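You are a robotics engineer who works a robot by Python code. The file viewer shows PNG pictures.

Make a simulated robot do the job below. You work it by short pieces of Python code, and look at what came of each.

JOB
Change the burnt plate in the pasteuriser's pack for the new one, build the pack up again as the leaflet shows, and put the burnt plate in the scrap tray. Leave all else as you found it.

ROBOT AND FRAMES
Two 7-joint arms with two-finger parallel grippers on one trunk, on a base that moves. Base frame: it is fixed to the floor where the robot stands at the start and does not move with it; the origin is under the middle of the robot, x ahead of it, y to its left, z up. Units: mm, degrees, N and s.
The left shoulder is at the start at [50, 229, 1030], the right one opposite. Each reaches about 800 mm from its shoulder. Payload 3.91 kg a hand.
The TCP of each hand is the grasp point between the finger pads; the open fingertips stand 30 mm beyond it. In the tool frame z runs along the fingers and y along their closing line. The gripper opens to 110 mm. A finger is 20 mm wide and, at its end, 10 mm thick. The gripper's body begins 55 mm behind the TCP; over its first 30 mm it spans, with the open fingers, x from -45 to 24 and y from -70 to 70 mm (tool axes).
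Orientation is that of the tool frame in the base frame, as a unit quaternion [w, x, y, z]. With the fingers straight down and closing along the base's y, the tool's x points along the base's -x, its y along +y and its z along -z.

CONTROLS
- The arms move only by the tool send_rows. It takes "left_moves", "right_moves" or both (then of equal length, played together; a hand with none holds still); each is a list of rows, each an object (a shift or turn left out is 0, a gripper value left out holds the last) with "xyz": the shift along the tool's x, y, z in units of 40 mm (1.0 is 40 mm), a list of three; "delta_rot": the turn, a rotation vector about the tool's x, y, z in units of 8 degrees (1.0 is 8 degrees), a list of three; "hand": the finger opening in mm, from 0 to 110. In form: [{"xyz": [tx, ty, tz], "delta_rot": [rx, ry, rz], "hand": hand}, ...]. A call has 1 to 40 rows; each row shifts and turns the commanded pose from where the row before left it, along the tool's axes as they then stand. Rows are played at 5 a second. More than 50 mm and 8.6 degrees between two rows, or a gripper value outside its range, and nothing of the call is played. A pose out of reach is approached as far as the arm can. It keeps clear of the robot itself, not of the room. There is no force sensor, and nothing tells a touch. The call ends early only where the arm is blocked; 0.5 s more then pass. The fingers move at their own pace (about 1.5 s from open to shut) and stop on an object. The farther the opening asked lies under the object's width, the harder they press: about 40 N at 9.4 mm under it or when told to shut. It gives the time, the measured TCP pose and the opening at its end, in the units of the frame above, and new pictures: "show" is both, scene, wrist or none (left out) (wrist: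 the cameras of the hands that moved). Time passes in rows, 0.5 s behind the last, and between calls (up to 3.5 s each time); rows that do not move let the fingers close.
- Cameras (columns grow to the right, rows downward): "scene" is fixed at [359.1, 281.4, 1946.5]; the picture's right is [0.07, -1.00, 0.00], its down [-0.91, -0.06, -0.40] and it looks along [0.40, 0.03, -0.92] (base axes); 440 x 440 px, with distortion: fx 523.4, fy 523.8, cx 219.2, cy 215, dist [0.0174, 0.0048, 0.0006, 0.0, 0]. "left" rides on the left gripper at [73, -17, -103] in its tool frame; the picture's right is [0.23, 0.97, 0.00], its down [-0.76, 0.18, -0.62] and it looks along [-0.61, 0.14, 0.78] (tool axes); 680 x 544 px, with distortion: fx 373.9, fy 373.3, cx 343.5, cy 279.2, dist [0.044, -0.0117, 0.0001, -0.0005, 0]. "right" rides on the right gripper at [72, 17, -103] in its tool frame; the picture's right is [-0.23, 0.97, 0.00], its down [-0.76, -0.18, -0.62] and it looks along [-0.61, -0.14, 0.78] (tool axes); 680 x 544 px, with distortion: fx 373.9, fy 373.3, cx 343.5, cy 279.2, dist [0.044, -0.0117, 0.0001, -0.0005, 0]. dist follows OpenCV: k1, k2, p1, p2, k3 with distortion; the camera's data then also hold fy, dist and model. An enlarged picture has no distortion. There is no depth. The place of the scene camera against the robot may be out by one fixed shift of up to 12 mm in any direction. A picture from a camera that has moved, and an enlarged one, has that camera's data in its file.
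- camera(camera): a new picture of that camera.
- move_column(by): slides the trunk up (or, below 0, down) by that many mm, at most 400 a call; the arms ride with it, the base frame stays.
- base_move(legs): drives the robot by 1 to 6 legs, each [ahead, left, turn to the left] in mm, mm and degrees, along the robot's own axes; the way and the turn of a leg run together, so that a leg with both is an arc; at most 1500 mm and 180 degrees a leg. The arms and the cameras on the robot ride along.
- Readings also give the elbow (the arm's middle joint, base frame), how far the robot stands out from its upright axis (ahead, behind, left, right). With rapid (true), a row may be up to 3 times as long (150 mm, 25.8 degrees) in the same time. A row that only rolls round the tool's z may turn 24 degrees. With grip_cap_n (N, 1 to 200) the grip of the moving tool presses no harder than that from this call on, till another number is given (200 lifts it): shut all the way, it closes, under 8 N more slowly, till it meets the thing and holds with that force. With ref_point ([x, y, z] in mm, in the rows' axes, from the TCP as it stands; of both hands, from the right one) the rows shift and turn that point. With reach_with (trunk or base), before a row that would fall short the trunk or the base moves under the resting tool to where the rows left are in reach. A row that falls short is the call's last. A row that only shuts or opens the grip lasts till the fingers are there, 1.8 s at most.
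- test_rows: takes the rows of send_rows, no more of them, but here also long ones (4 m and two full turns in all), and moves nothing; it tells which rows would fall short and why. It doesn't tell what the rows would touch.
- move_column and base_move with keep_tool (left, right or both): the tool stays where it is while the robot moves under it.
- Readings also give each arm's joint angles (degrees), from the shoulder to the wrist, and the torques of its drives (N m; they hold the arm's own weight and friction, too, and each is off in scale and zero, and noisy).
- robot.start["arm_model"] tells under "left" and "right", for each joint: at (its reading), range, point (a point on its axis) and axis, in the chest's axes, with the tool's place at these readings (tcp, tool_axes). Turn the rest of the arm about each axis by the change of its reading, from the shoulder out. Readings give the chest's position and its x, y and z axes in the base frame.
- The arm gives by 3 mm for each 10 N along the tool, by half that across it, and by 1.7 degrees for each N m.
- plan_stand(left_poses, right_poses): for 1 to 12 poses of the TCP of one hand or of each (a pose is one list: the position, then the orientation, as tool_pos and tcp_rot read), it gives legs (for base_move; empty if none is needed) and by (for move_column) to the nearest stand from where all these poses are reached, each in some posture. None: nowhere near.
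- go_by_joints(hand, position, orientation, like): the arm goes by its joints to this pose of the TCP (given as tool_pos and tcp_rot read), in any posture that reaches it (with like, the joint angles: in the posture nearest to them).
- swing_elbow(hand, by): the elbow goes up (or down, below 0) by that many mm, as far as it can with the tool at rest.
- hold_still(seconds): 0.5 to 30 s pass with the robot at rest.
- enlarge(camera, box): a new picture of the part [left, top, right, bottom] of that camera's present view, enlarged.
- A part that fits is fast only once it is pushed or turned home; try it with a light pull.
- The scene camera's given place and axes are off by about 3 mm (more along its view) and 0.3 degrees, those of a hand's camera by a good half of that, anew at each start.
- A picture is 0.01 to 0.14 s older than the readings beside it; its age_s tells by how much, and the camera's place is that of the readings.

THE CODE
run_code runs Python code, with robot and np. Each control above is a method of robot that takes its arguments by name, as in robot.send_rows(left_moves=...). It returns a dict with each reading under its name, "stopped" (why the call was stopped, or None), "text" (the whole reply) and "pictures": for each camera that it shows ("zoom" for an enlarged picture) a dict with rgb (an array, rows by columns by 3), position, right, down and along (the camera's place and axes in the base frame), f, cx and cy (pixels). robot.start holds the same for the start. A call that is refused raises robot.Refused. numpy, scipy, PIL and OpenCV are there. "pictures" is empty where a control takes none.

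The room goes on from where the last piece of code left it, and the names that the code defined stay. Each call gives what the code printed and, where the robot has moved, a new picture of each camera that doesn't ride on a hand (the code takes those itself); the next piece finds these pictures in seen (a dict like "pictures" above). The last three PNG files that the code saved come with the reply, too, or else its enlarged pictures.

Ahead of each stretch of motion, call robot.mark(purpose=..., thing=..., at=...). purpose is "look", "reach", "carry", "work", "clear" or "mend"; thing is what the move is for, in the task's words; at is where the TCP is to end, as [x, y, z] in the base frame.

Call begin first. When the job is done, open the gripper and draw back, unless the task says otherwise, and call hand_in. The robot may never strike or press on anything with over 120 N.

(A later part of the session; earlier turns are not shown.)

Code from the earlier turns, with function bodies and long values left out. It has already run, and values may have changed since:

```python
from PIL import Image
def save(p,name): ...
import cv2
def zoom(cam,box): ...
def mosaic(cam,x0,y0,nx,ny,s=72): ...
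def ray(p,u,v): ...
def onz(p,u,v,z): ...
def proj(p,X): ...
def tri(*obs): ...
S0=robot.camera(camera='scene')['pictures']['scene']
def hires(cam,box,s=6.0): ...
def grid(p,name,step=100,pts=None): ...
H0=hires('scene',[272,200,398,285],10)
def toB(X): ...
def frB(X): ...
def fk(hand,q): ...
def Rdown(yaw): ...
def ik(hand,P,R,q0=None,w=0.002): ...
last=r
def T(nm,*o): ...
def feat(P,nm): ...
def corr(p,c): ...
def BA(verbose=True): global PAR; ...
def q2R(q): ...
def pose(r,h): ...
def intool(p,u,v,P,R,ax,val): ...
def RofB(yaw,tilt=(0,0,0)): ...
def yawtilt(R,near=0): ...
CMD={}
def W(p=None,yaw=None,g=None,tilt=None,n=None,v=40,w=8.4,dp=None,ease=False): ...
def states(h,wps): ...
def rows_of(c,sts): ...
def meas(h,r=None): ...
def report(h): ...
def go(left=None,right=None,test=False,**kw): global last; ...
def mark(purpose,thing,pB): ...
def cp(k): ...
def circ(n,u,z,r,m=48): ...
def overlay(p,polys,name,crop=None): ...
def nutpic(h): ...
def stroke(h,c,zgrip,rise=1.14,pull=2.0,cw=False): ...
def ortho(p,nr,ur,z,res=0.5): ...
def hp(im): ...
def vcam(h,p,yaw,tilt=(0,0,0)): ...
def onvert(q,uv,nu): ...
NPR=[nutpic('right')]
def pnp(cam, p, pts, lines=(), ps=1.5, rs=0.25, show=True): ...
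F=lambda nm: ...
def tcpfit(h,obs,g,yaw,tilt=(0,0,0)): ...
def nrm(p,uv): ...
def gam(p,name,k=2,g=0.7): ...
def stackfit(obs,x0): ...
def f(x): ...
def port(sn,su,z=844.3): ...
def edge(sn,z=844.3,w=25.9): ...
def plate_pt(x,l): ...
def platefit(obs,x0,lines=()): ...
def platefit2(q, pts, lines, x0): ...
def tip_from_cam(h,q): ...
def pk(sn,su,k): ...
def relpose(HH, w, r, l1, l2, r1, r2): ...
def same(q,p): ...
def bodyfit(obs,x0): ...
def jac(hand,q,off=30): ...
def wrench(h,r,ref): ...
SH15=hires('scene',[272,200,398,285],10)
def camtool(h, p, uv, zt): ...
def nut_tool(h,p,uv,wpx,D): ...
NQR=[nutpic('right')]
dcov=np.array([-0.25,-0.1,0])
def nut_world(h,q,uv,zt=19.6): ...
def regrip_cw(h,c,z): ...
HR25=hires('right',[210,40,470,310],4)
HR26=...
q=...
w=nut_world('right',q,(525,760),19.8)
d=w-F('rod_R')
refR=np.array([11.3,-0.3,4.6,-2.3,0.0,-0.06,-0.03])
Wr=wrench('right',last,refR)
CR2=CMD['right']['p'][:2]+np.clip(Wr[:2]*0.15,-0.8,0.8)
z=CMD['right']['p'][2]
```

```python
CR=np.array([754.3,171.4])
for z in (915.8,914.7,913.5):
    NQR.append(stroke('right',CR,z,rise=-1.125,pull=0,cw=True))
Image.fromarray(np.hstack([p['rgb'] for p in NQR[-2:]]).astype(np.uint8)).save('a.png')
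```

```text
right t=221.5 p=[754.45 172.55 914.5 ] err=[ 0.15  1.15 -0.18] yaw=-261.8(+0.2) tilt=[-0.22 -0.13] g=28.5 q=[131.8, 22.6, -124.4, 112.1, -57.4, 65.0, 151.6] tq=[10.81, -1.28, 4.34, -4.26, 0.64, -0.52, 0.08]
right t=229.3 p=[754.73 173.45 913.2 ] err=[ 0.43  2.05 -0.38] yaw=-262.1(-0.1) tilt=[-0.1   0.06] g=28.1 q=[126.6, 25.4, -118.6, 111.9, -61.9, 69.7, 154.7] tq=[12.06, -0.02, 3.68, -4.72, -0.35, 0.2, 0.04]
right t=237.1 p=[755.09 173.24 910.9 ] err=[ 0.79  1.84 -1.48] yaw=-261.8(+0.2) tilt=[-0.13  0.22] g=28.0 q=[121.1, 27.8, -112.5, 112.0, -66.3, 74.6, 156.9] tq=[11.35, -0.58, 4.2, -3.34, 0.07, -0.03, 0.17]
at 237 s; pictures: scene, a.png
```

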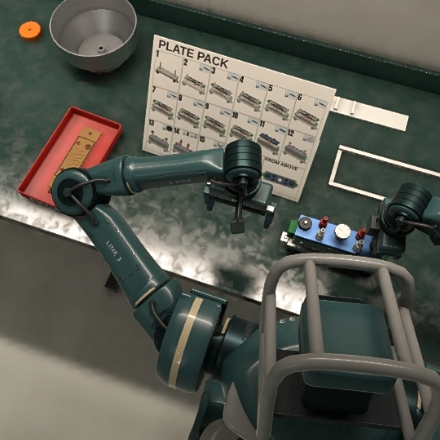

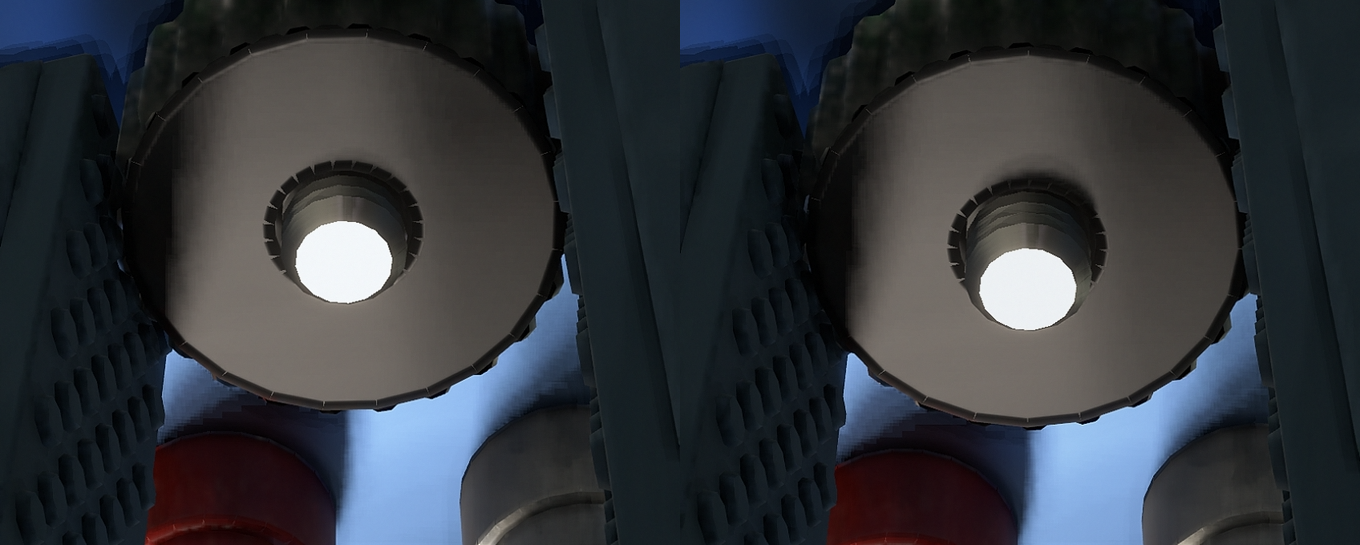

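```python
z=912.4
go(right=[W(g=38),W([CR[0],CR[1],z+18],yaw=-254),W(yaw=-86,w=24),W([CR[0],CR[1],z+2],yaw=-78),W([CR[0],CR[1],z]),W(g=0),W(yaw=-198,w=20),W(yaw=-212,w=7)])
TR=[nutpic('right')]
while last['right_joint torques'][6]<0.42 and CMD['right']['yaw']>-250:
    go(right=[W(yaw=CMD['right']['yaw']-16,w=8)])
    TR.append(nutpic('right'))
Image.fromarray(np.vstack([np.hstack([TR[0]['rgb'],TR[-1]['rgb']]),np.hstack([NPR[0]['rgb'],TR[max(0,len(TR)-2)]['rgb']])]).astype(np.uint8)).save('a.png')
```

```text
right t=242.2 p=[754.13 174.12 911.  ] err=[-0.17  2.72 -1.4 ] yaw=-211.3(+0.7) tilt=[-0.21  0.15] g=28.0 q=[114.2, 29.7, -104.6, 112.0, -71.1, 80.7, 109.1] tq=[11.32, -0.65, 4.32, -2.38, 0.25, -0.15, 0.15]
right t=243.6 p=[753.89 174.26 911.  ] err=[-0.41  2.86 -1.4 ] yaw=-226.6(+1.4) tilt=[-0.08  0.14] g=28.0 q=[116.4, 29.3, -106.8, 112.1, -69.6, 78.9, 123.8] tq=[12.87, 0.31, 5.1, -3.15, 0.59, 0.17, 0.68]
at 244 s; pictures: scene, a.png
```

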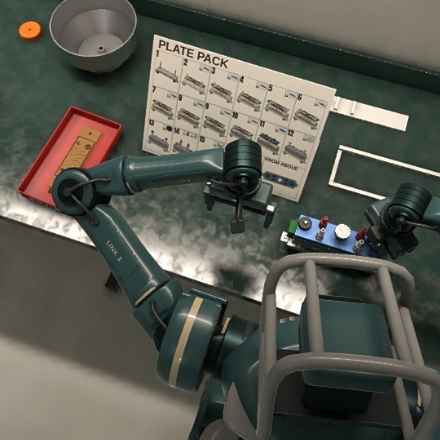

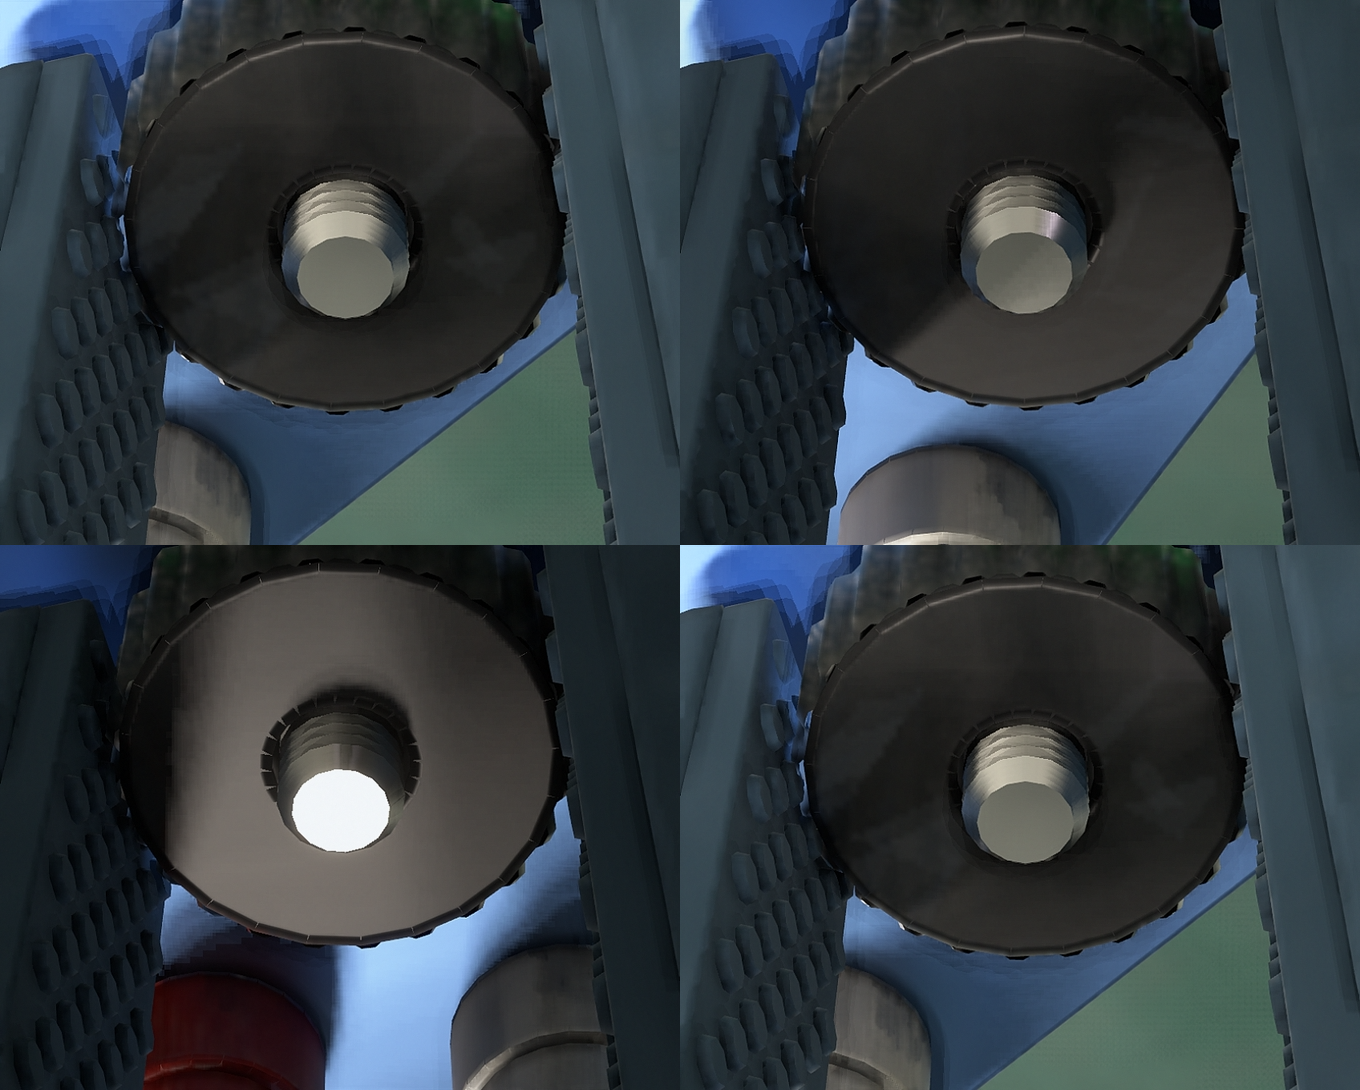

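```python
mark('clear','right nut',[720,50,1020])
go(right=[W(g=38),W(dp=[0,0,22]),W(dp=[0,-5,33],g=60),W([720,50,1020],yaw=-250,g=110,v=35)])
SH16=hires('scene',[272,200,398,285],10)
Image.fromarray(np.vstack([H0['rgb'][80:700],SH16['rgb'][80:700]])).save('a.png')
HT2=hires('scene',[10,95,135,225],5); grid(HT2,'b.png')
R30=robot.camera(camera='right')['pictures']['right']; L30=robot.camera(camera='left')['pictures']['left']
Image.fromarray(np.hstack([L30['rgb'],R30['rgb']]).astype(np.uint8)).save('c.png')
```

```text
right t=246.3 p=[ 719.84   51.64 1018.6 ] err=[-0.16  1.64 -1.4 ] yaw=-249.5(+0.5) tilt=[-0.05  0.15] g=109.9 q=[131.9, 52.1, -104.3, 117.6, -58.7, 95.9, 133.1] tq=[8.38, -2.97, 3.95, -4.43, -0.04, -0.06, -0.07]
at 246 s; pictures: scene, a.png, b.png, c.png
```

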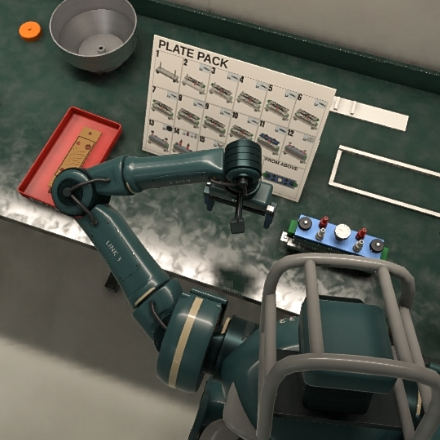

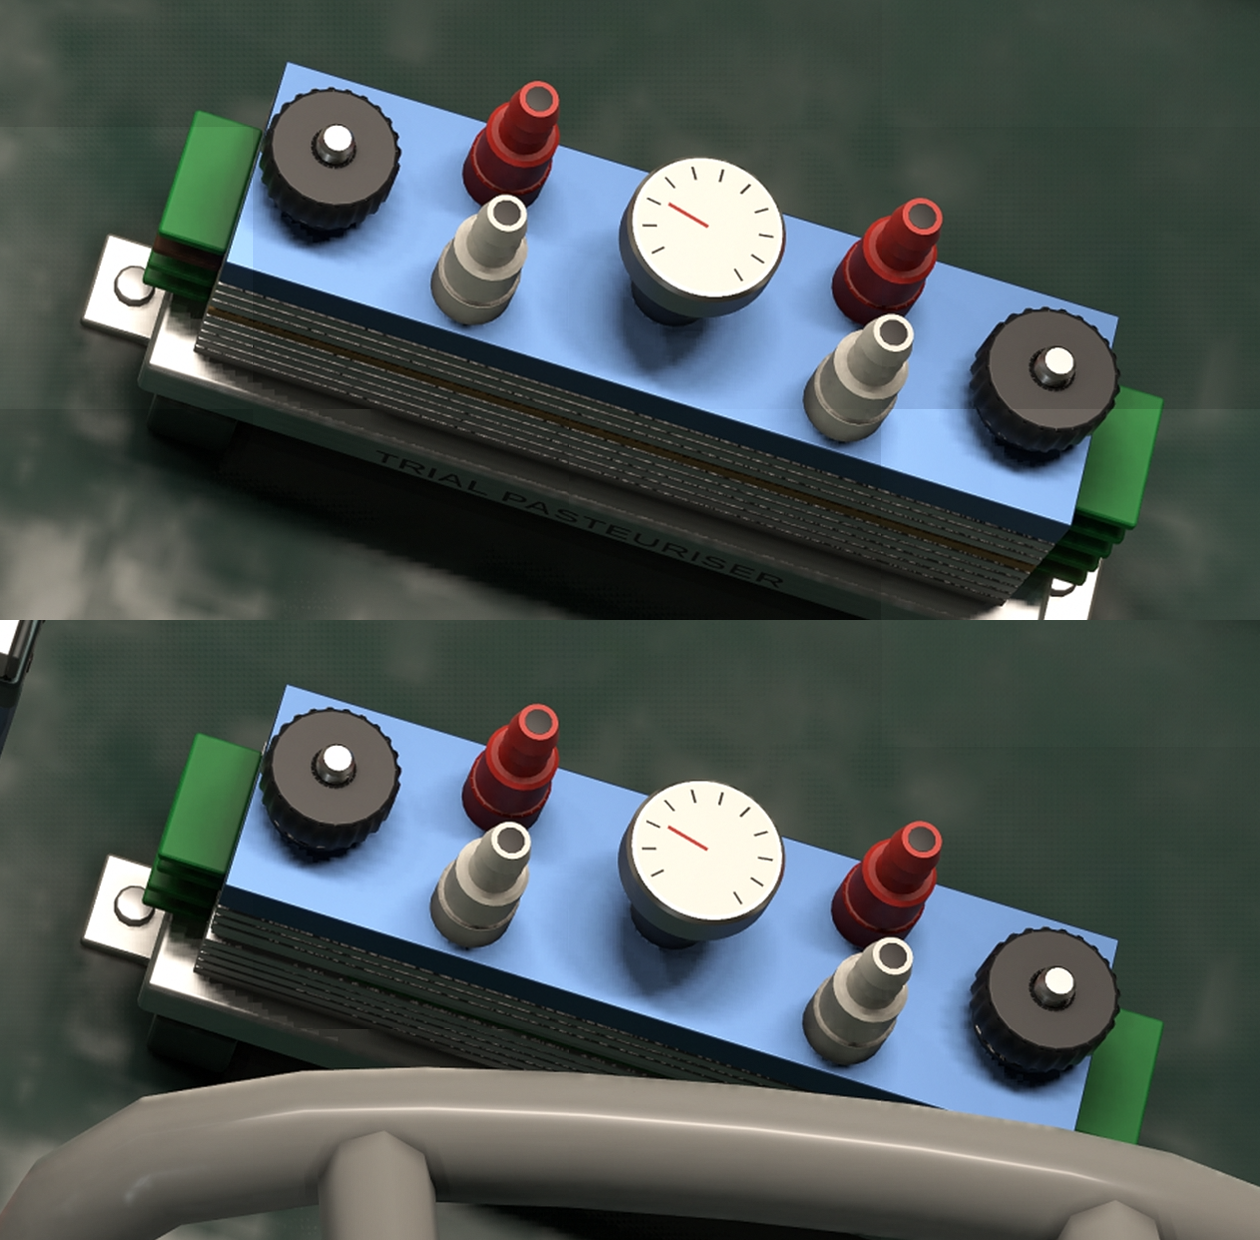

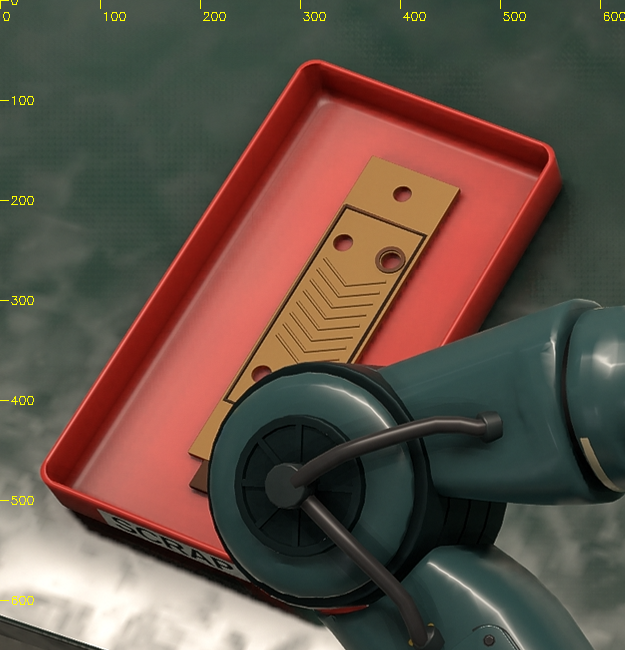

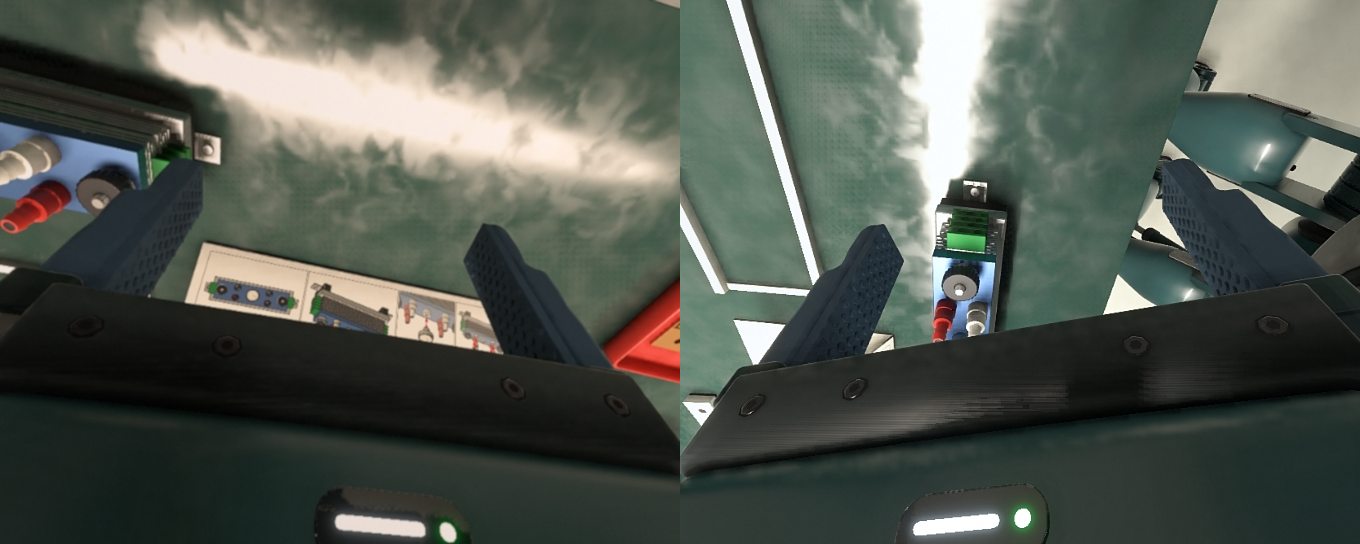

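```python
Zs=hires('scene',[310,212,332,244],30)
def crop_like(p,Z):
    a=Z['f']/p['f']; M=np.array([[a,0,Z['cx']-a*p['cx']],[0,a,Z['cy']-a*p['cy']]])
    return cv2.warpAffine(p['rgb'],M,Z['rgb'].shape[1::-1],flags=cv2.INTER_CUBIC)
Image.fromarray(np.hstack([crop_like(SH15,Zs),crop_like(SH16,Zs)])).save('a.png')
ZL=hires('left',[0,100,150,250],7); gam(ZL,'b.png',1,0.8)
ZR=hires('right',[235,170,345,345],7); gam(ZR,'c.png',1,0.75)
```

```text
at 246 s; pictures: a.png, b.png, c.png
```

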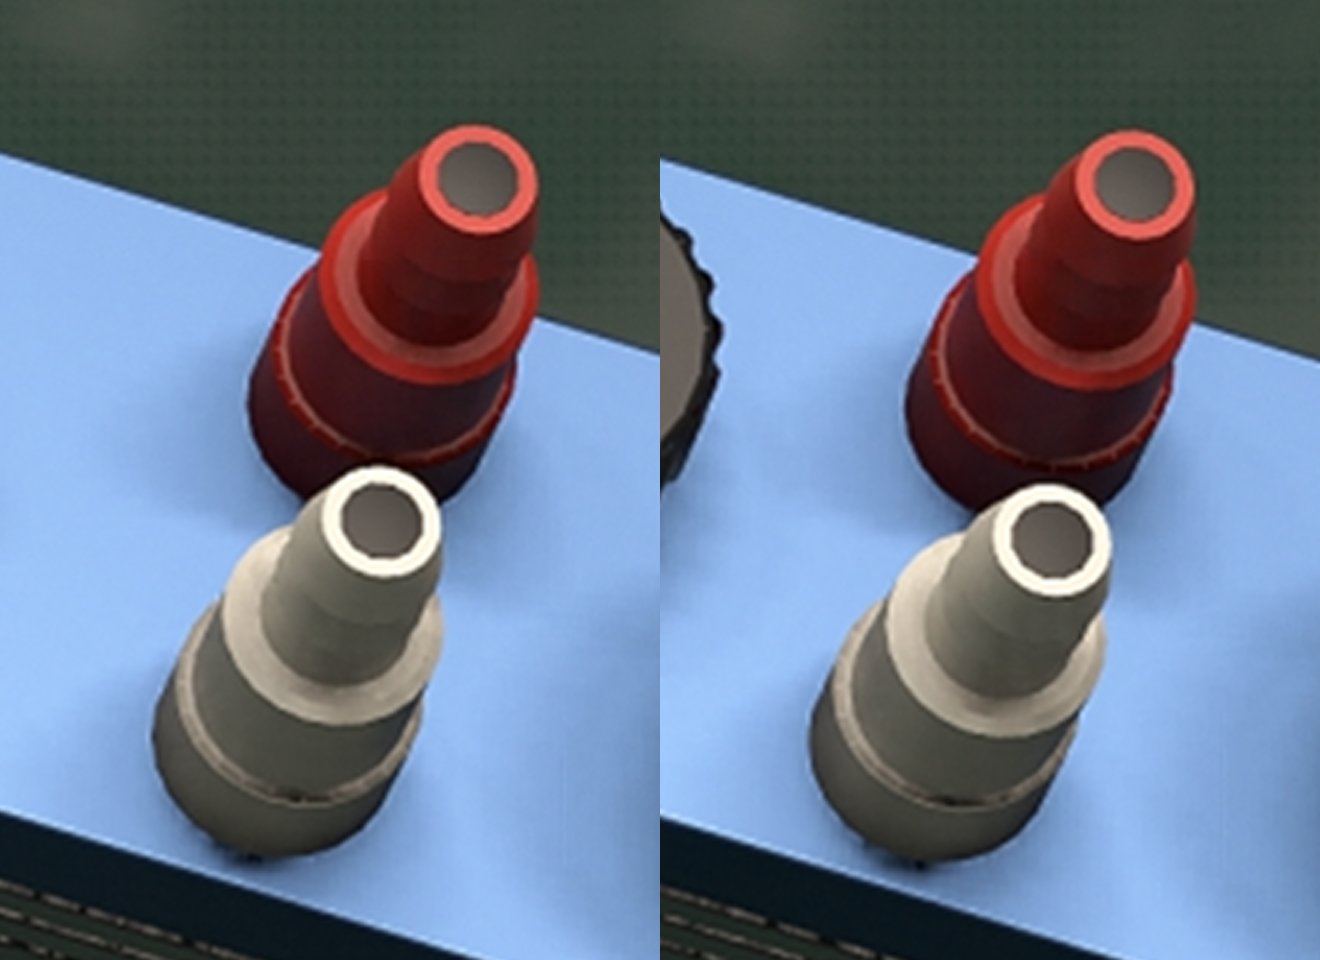

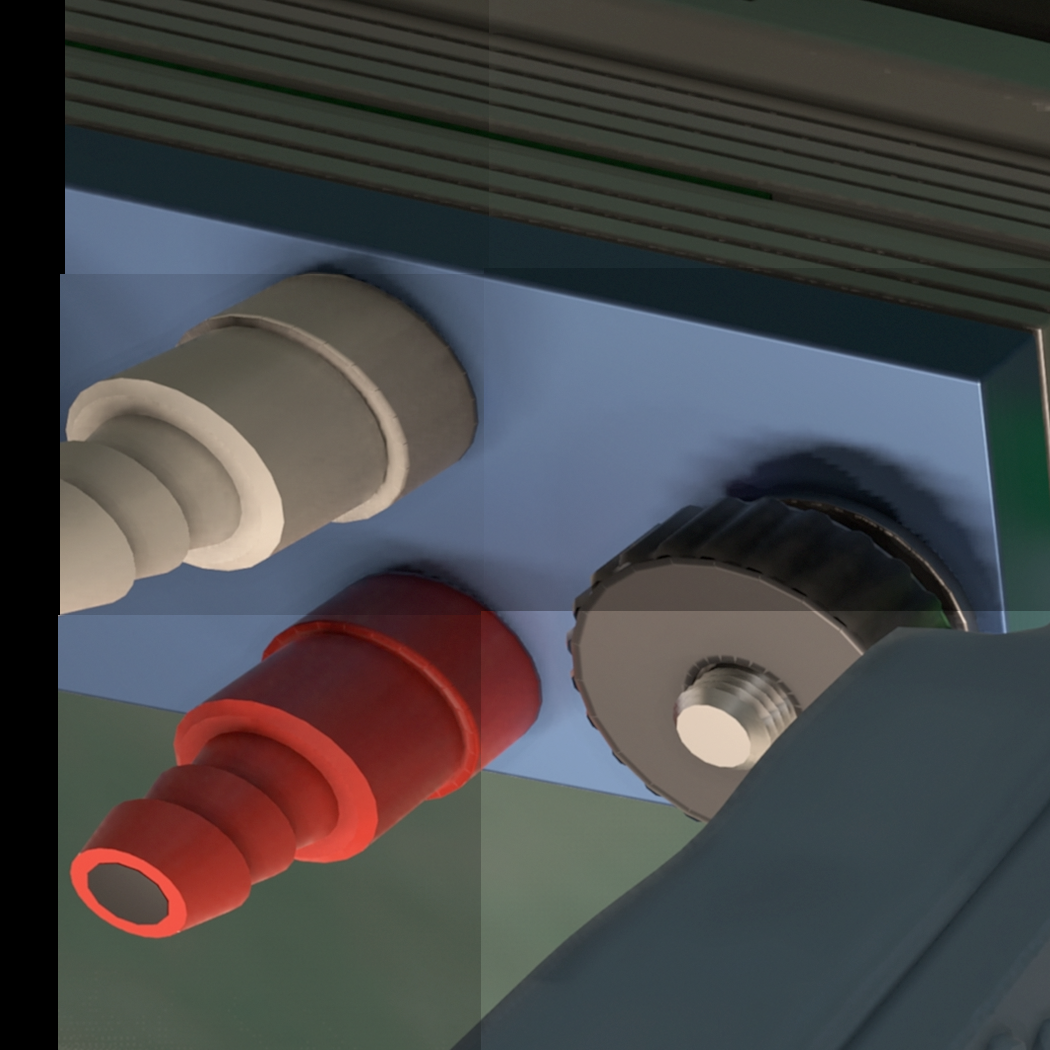

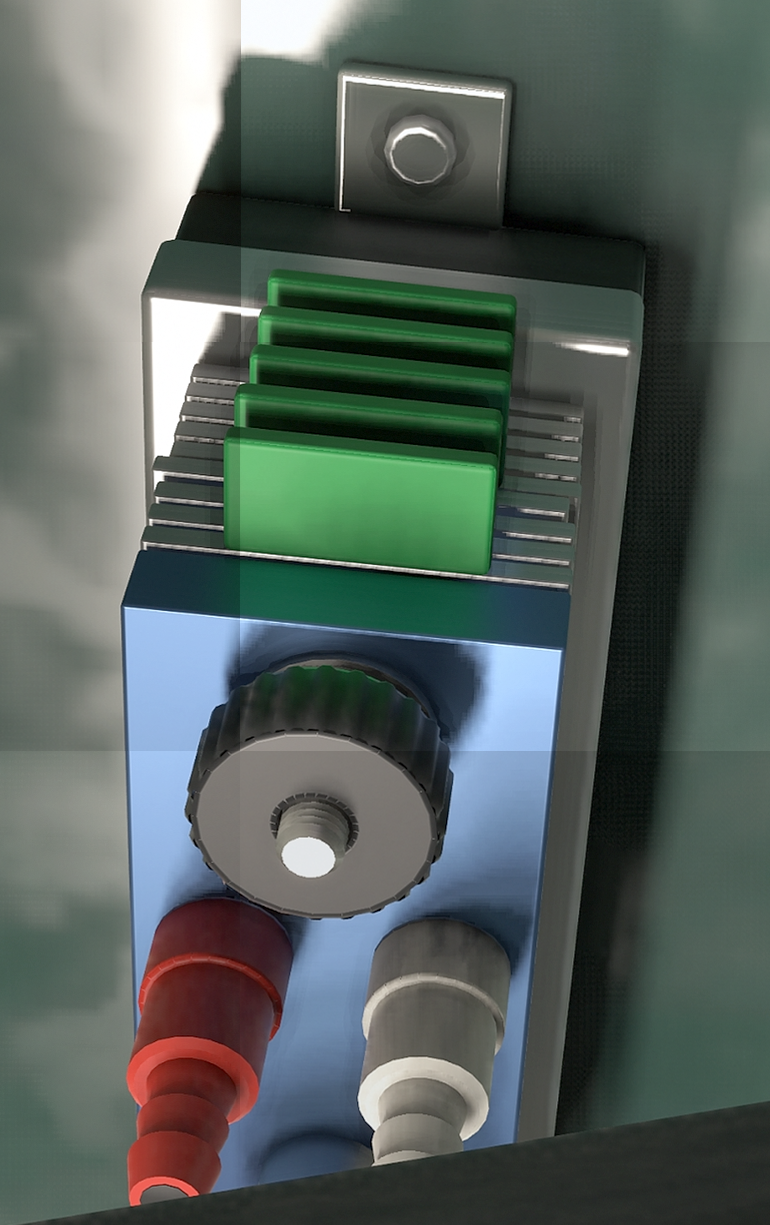

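```python
NW=F('nip_NL')+[-0.5-0.6,-0.1-1.2,0]; print(NW)
mark('mend','white hose nipple',[NW[0],NW[1],942])
wl=[W([730,330,985],g=0,v=30),W([NW[0]-0.7,NW[1]-0.3,960],v=16),W(n=2)]
go(left=wl,test=True)
go(left=wl)
HL40=hires('left',[100,60,600,340],3); grid(HL40,'a.png')
```

```text
[738.93 293.88 915.99]
10 rows every row is in reach
left t=248.4 p=[738.26 292.81 961.6 ] err=[ 0.02 -0.78  1.6 ] yaw=0.0(+0.0) tilt=[0.08 0.24] g=0.0 q=[106.7, 23.8, -86.8, 108.4, -72.1, 94.6, -93.8] tq=[13.49, 1.14, 5.37, -1.25, -0.07, 0.03, -0.09]
at 248 s; pictures: scene, a.png
```

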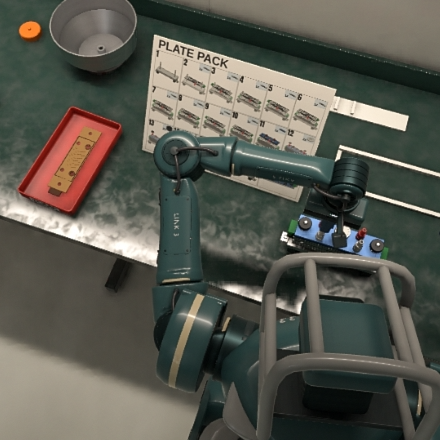

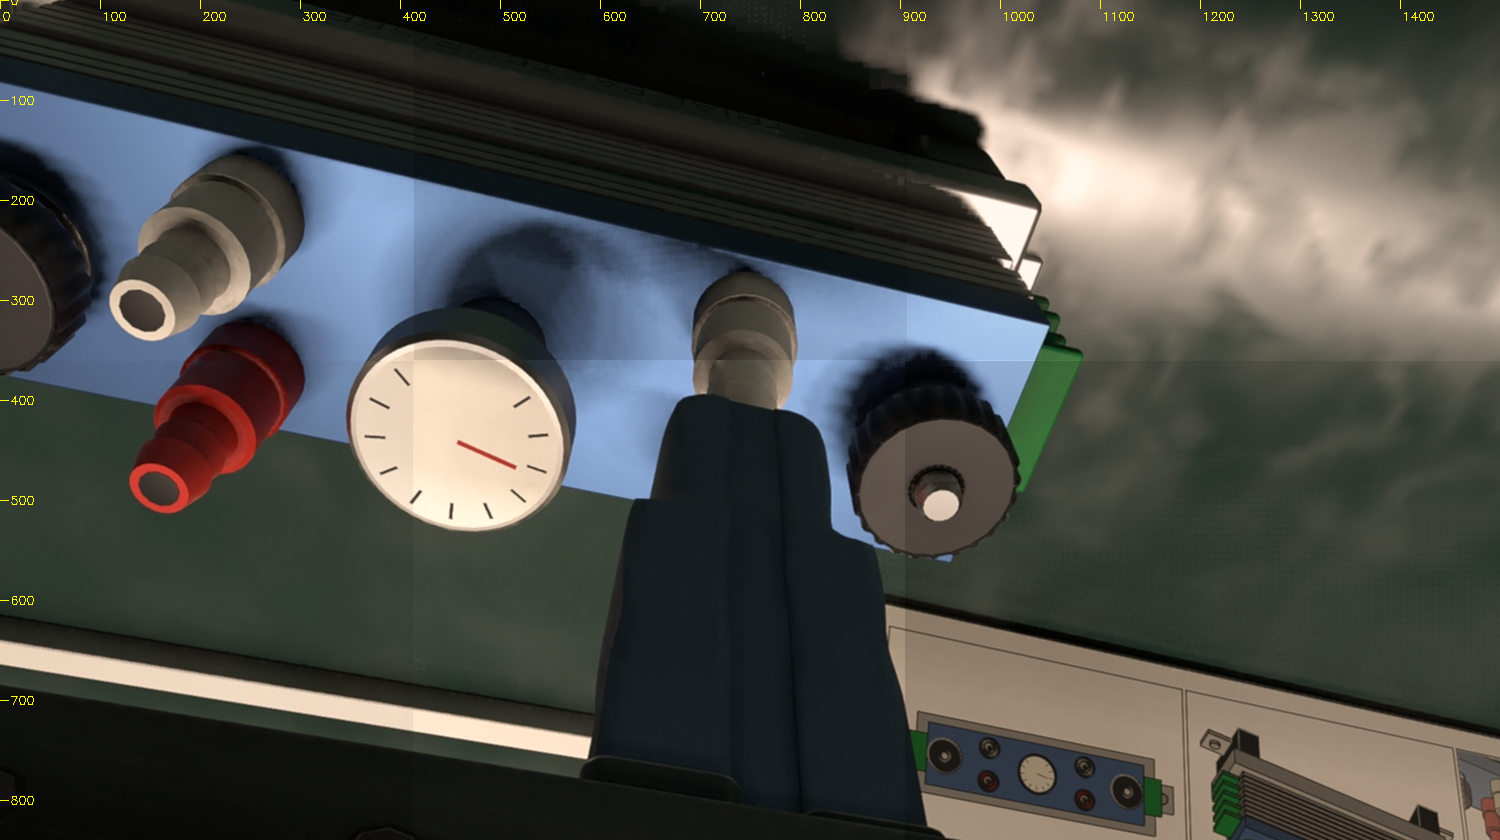

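```python
dcov=np.array([-0.55,0,0])
q=pnp('left',HL40,[(F('cov_NL')+dcov,(1049,325)),(F('base_NL'),(1036,208)),(F('rod_L'),(940,505)),(F('gauge')+dcov,(458,442)),(F('nip_NR')+dcov,(142,310)),(F('nip_FR')+dcov,(162,488))],ps=2.5,rs=0.2)
tp,_,_=tip_from_cam('left',q); print(tp,tp-NW)
d=NW-tp
if np.linalg.norm(d[:2])<4 and 10<-d[2]<20:
    ref0=np.array(last['left_joint torques'])
    go(left=[W(dp=[d[0],d[1],d[2]+3],v=7),W(dp=[0.4,0.8,-9.5],v=2.4),W(n=1)])
    print(wrench('left',last,ref0))
    Z1=hires('left',[290,130,420,230],6); gam(Z1,'a.png',1,0.7)
```

```text
pnp left [ 0.47  0.91 -0.31 -0.    0.18  0.05] res [-0.6  0.3  2.4  0.4 -0.2 -1.8 -0.9  0.1  1.6  0.7 -1.5  0. ]
[738.13 293.3  929.92] [-0.8  -0.59 13.92]
left t=249.9 p=[741.14 294.   948.9 ] err=[ 1.71 -0.97  9.32] yaw=0.1(+0.1) tilt=[ 0.14 -0.21] g=0.0 q=[105.9, 24.0, -87.2, 108.7, -73.4, 94.1, -93.9] tq=[7.05, -1.16, 0.05, 0.03, 0.12, -0.45, -0.13]
[ 0.1   3.11 19.26 -0.16 -0.12  0.04]
at 250 s; pictures: scene, a.png
```

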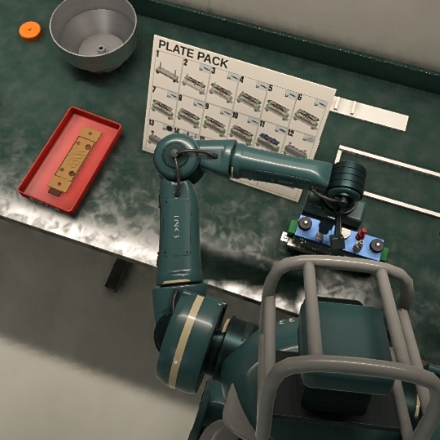

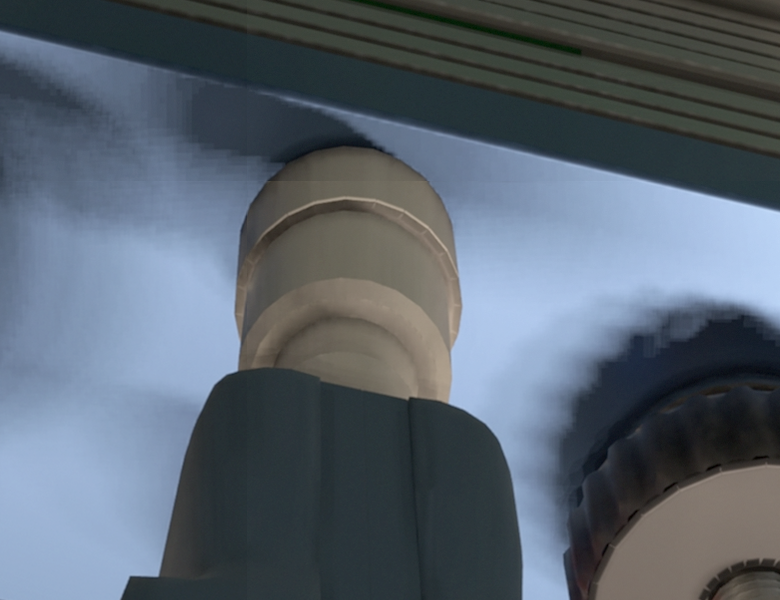

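```python
mark('clear','white hose nipple',[715,420,1000])
go(left=[W(dp=[0,0,12],v=6),W(dp=[0,2,22]),W([715,420,1000],g=110,v=35)])
SH17=hires('scene',[272,200,398,285],10)
Image.fromarray(np.hstack([crop_like(SH15,Zs),crop_like(SH17,Zs)])).save('a.png')
ZL2=hires('left',[0,60,260,250],5); gam(ZL2,'b.png',1,0.8)
```

```text
left t=251.8 p=[ 713.65  420.73 1002.  ] err=[-1.35  0.73  2.  ] yaw=0.0(+0.0) tilt=[-0.21 -0.14] g=97.2 q=[110.2, 47.7, -80.3, 119.9, -65.4, 103.6, -103.3] tq=[11.47, -1.2, 4.28, -2.3, -0.1, 0.16, -0.13]
at 252 s; pictures: scene, a.png, b.png
```

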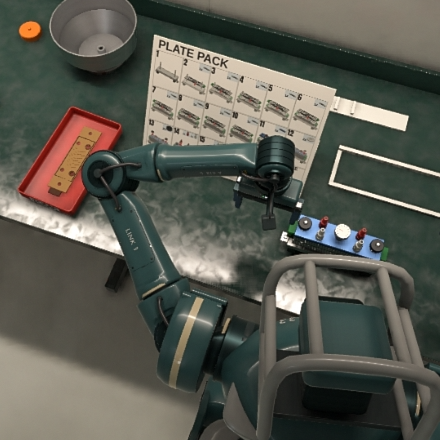

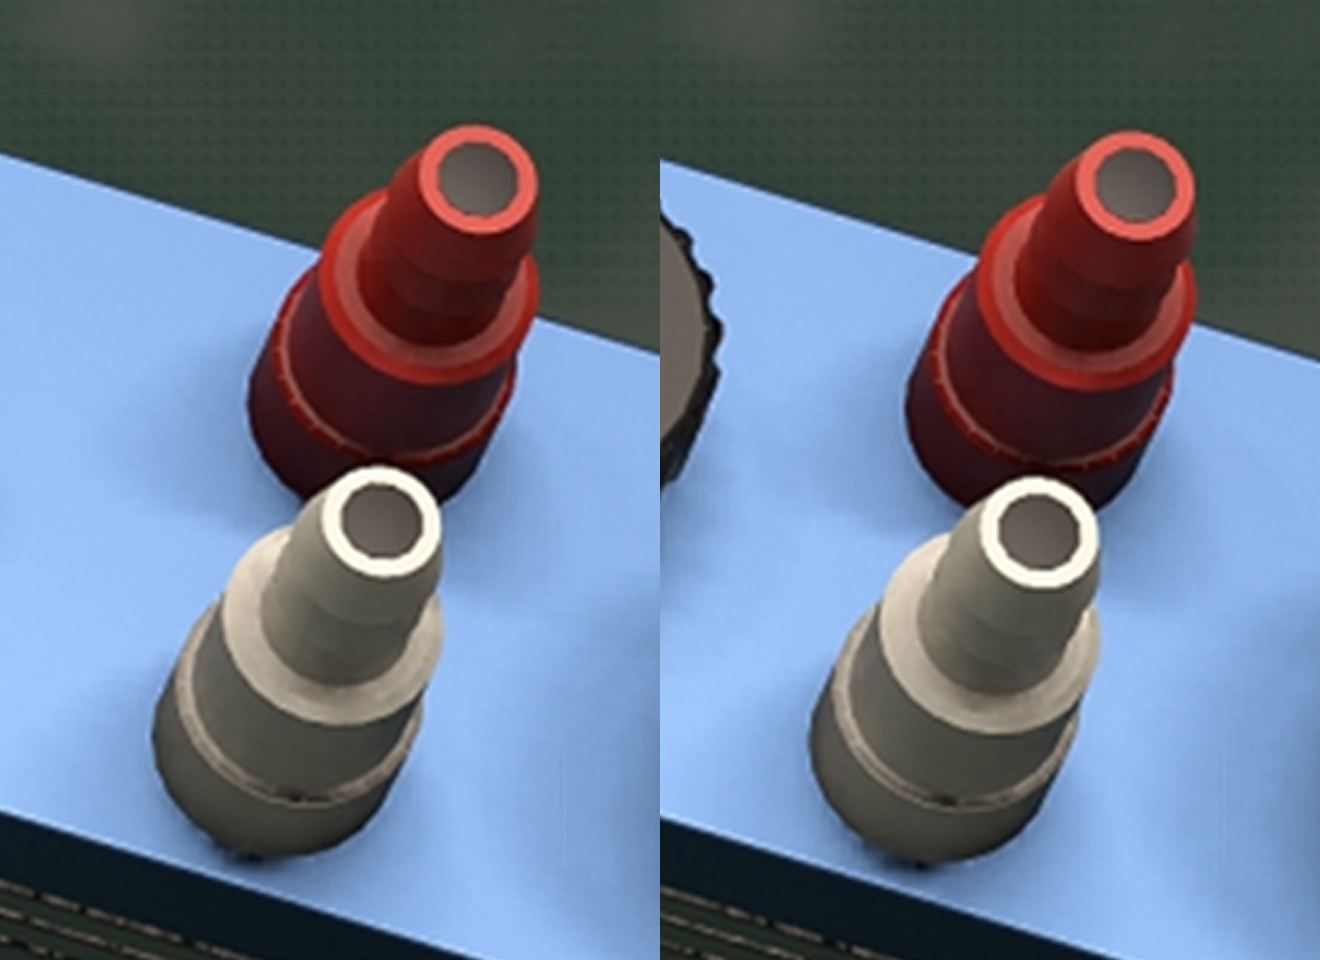

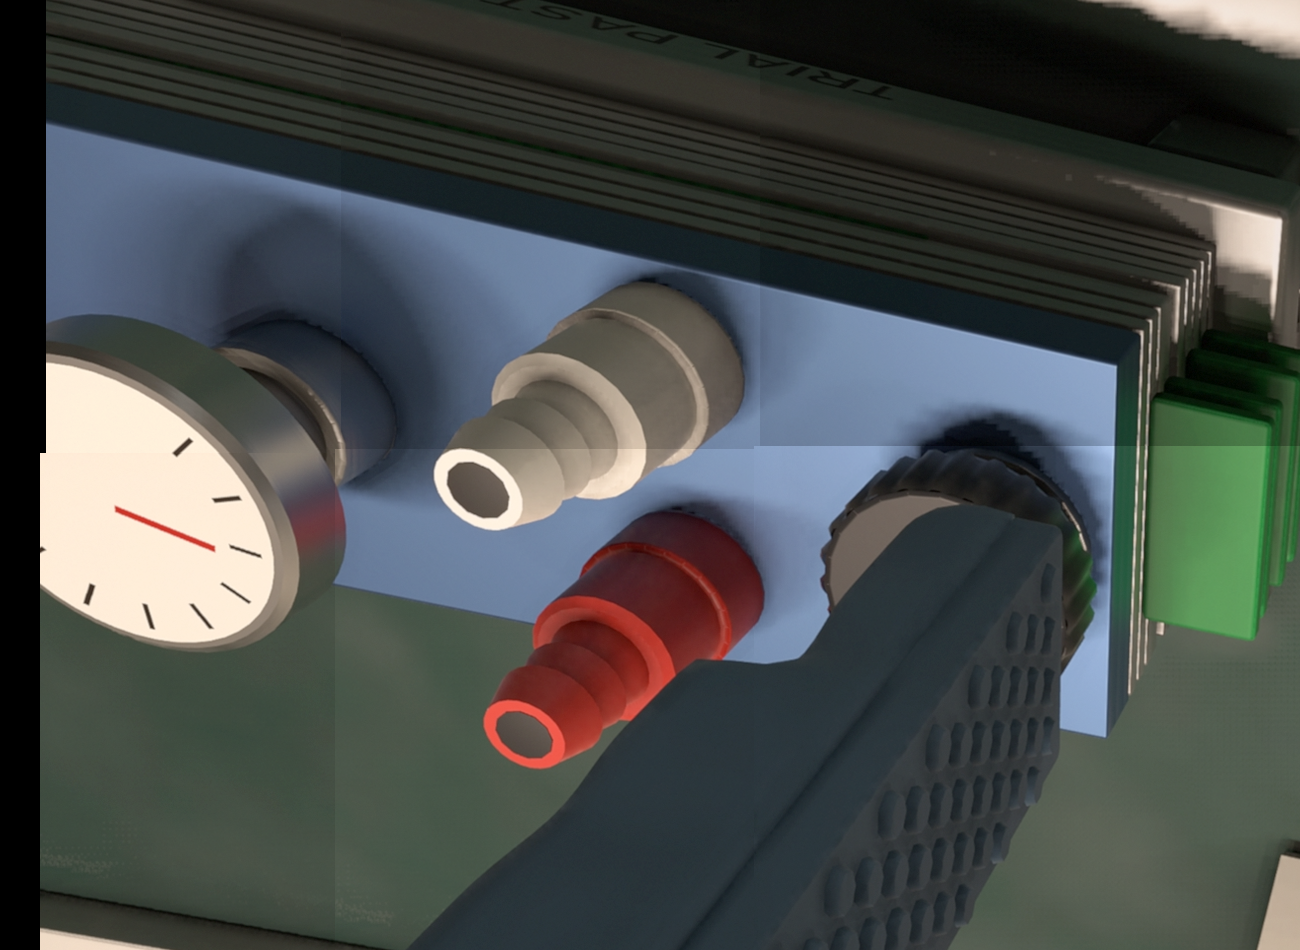

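```python
S9=robot.camera(camera='scene')['pictures']['scene']
Image.fromarray(np.hstack([cv2.resize(np.asarray(p['rgb']).astype(np.uint8),None,fx=1.6,fy=1.6,interpolation=cv2.INTER_CUBIC) for p in (S0,S9)])).save('a.png')
Image.fromarray(np.vstack([H0['rgb'][80:700],SH17['rgb'][80:700]])).save('b.png')
```

```text
at 252 s; pictures: a.png, b.png
```

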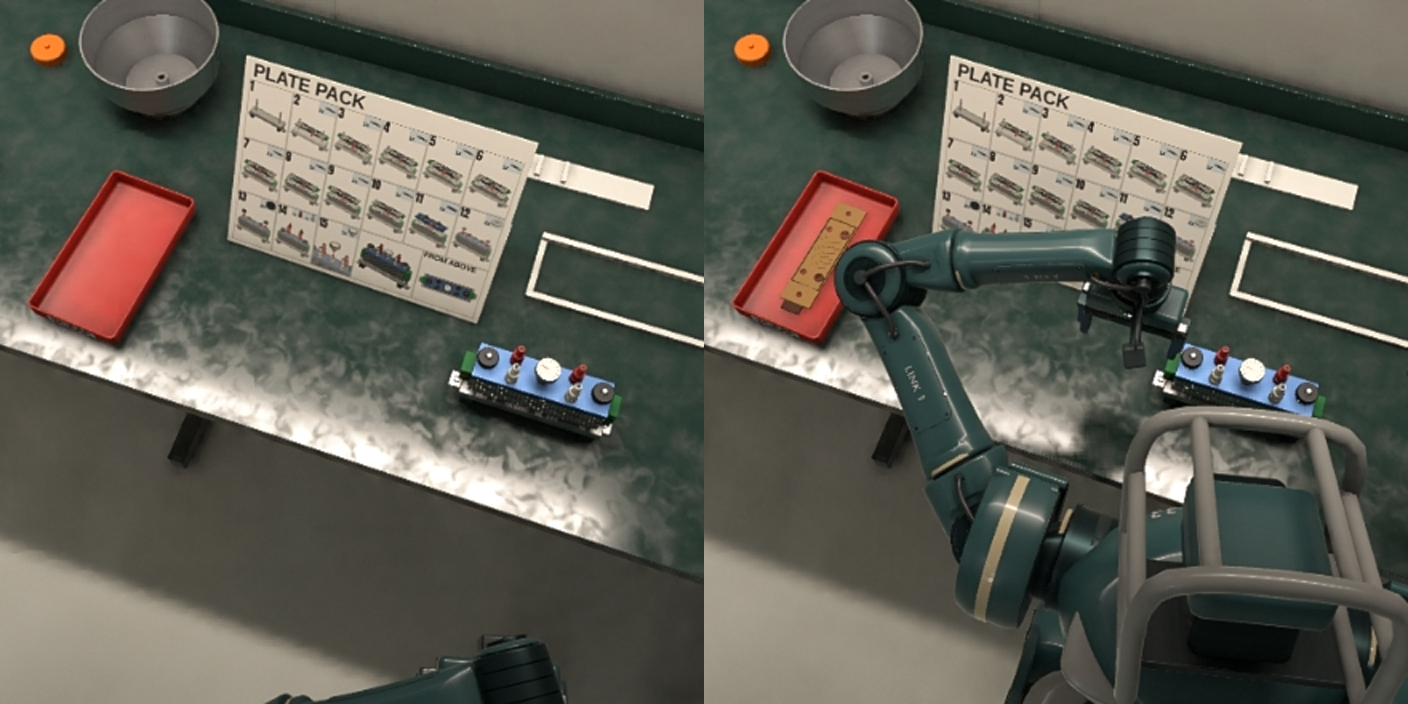

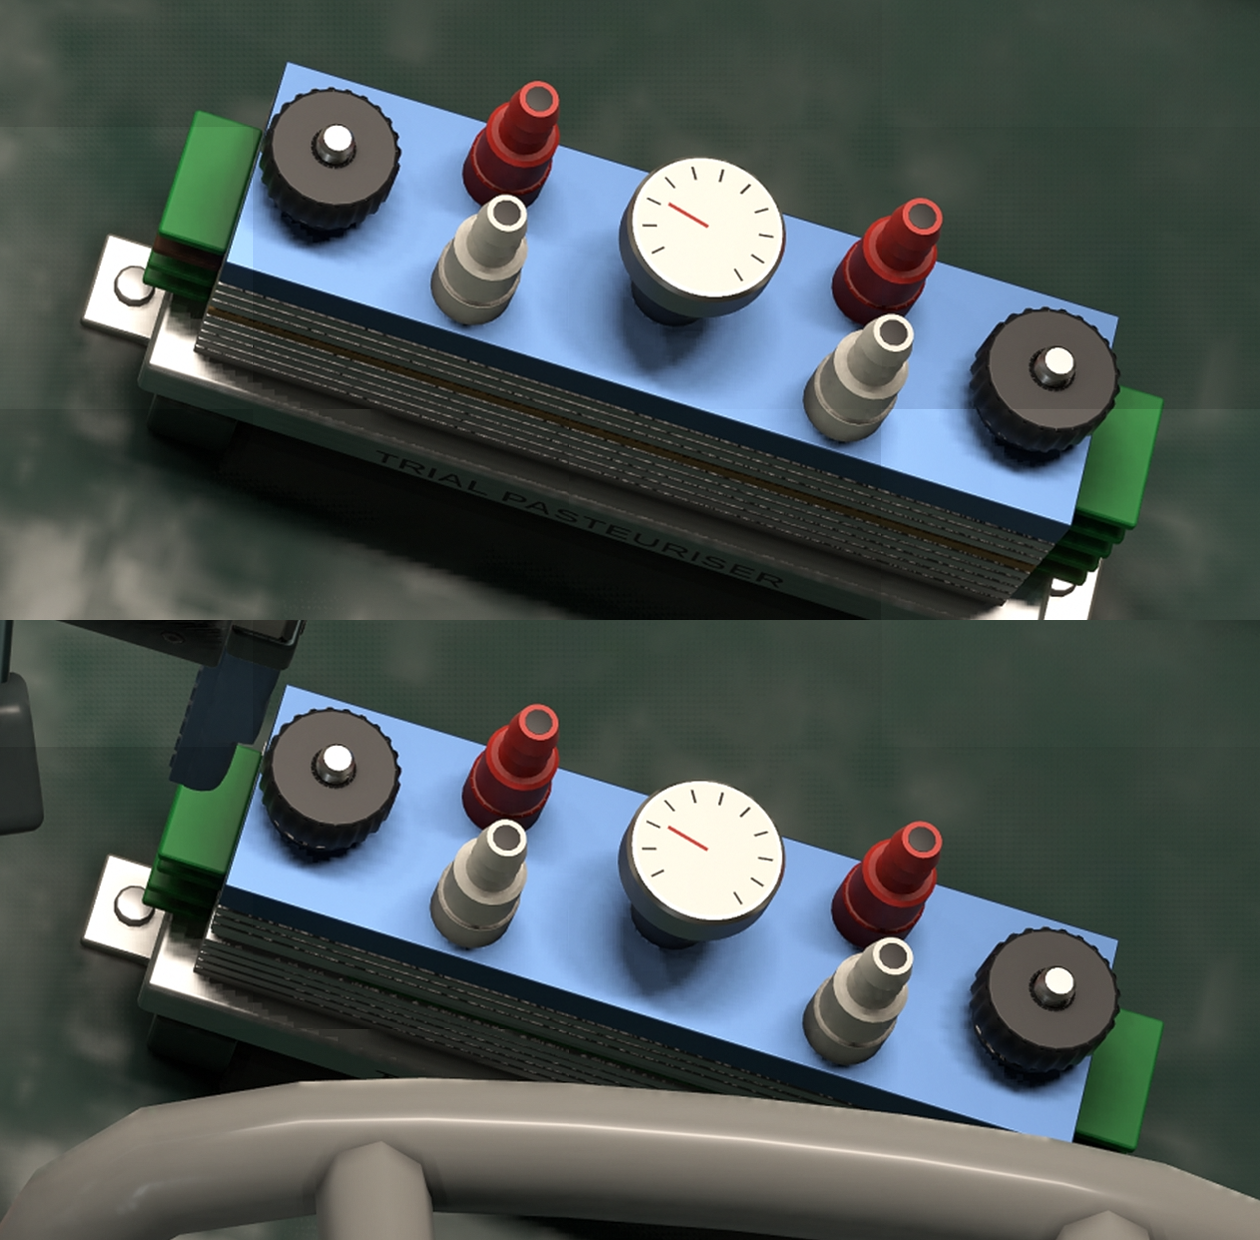

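Request:
hand_in()

```text
Handed in.
```

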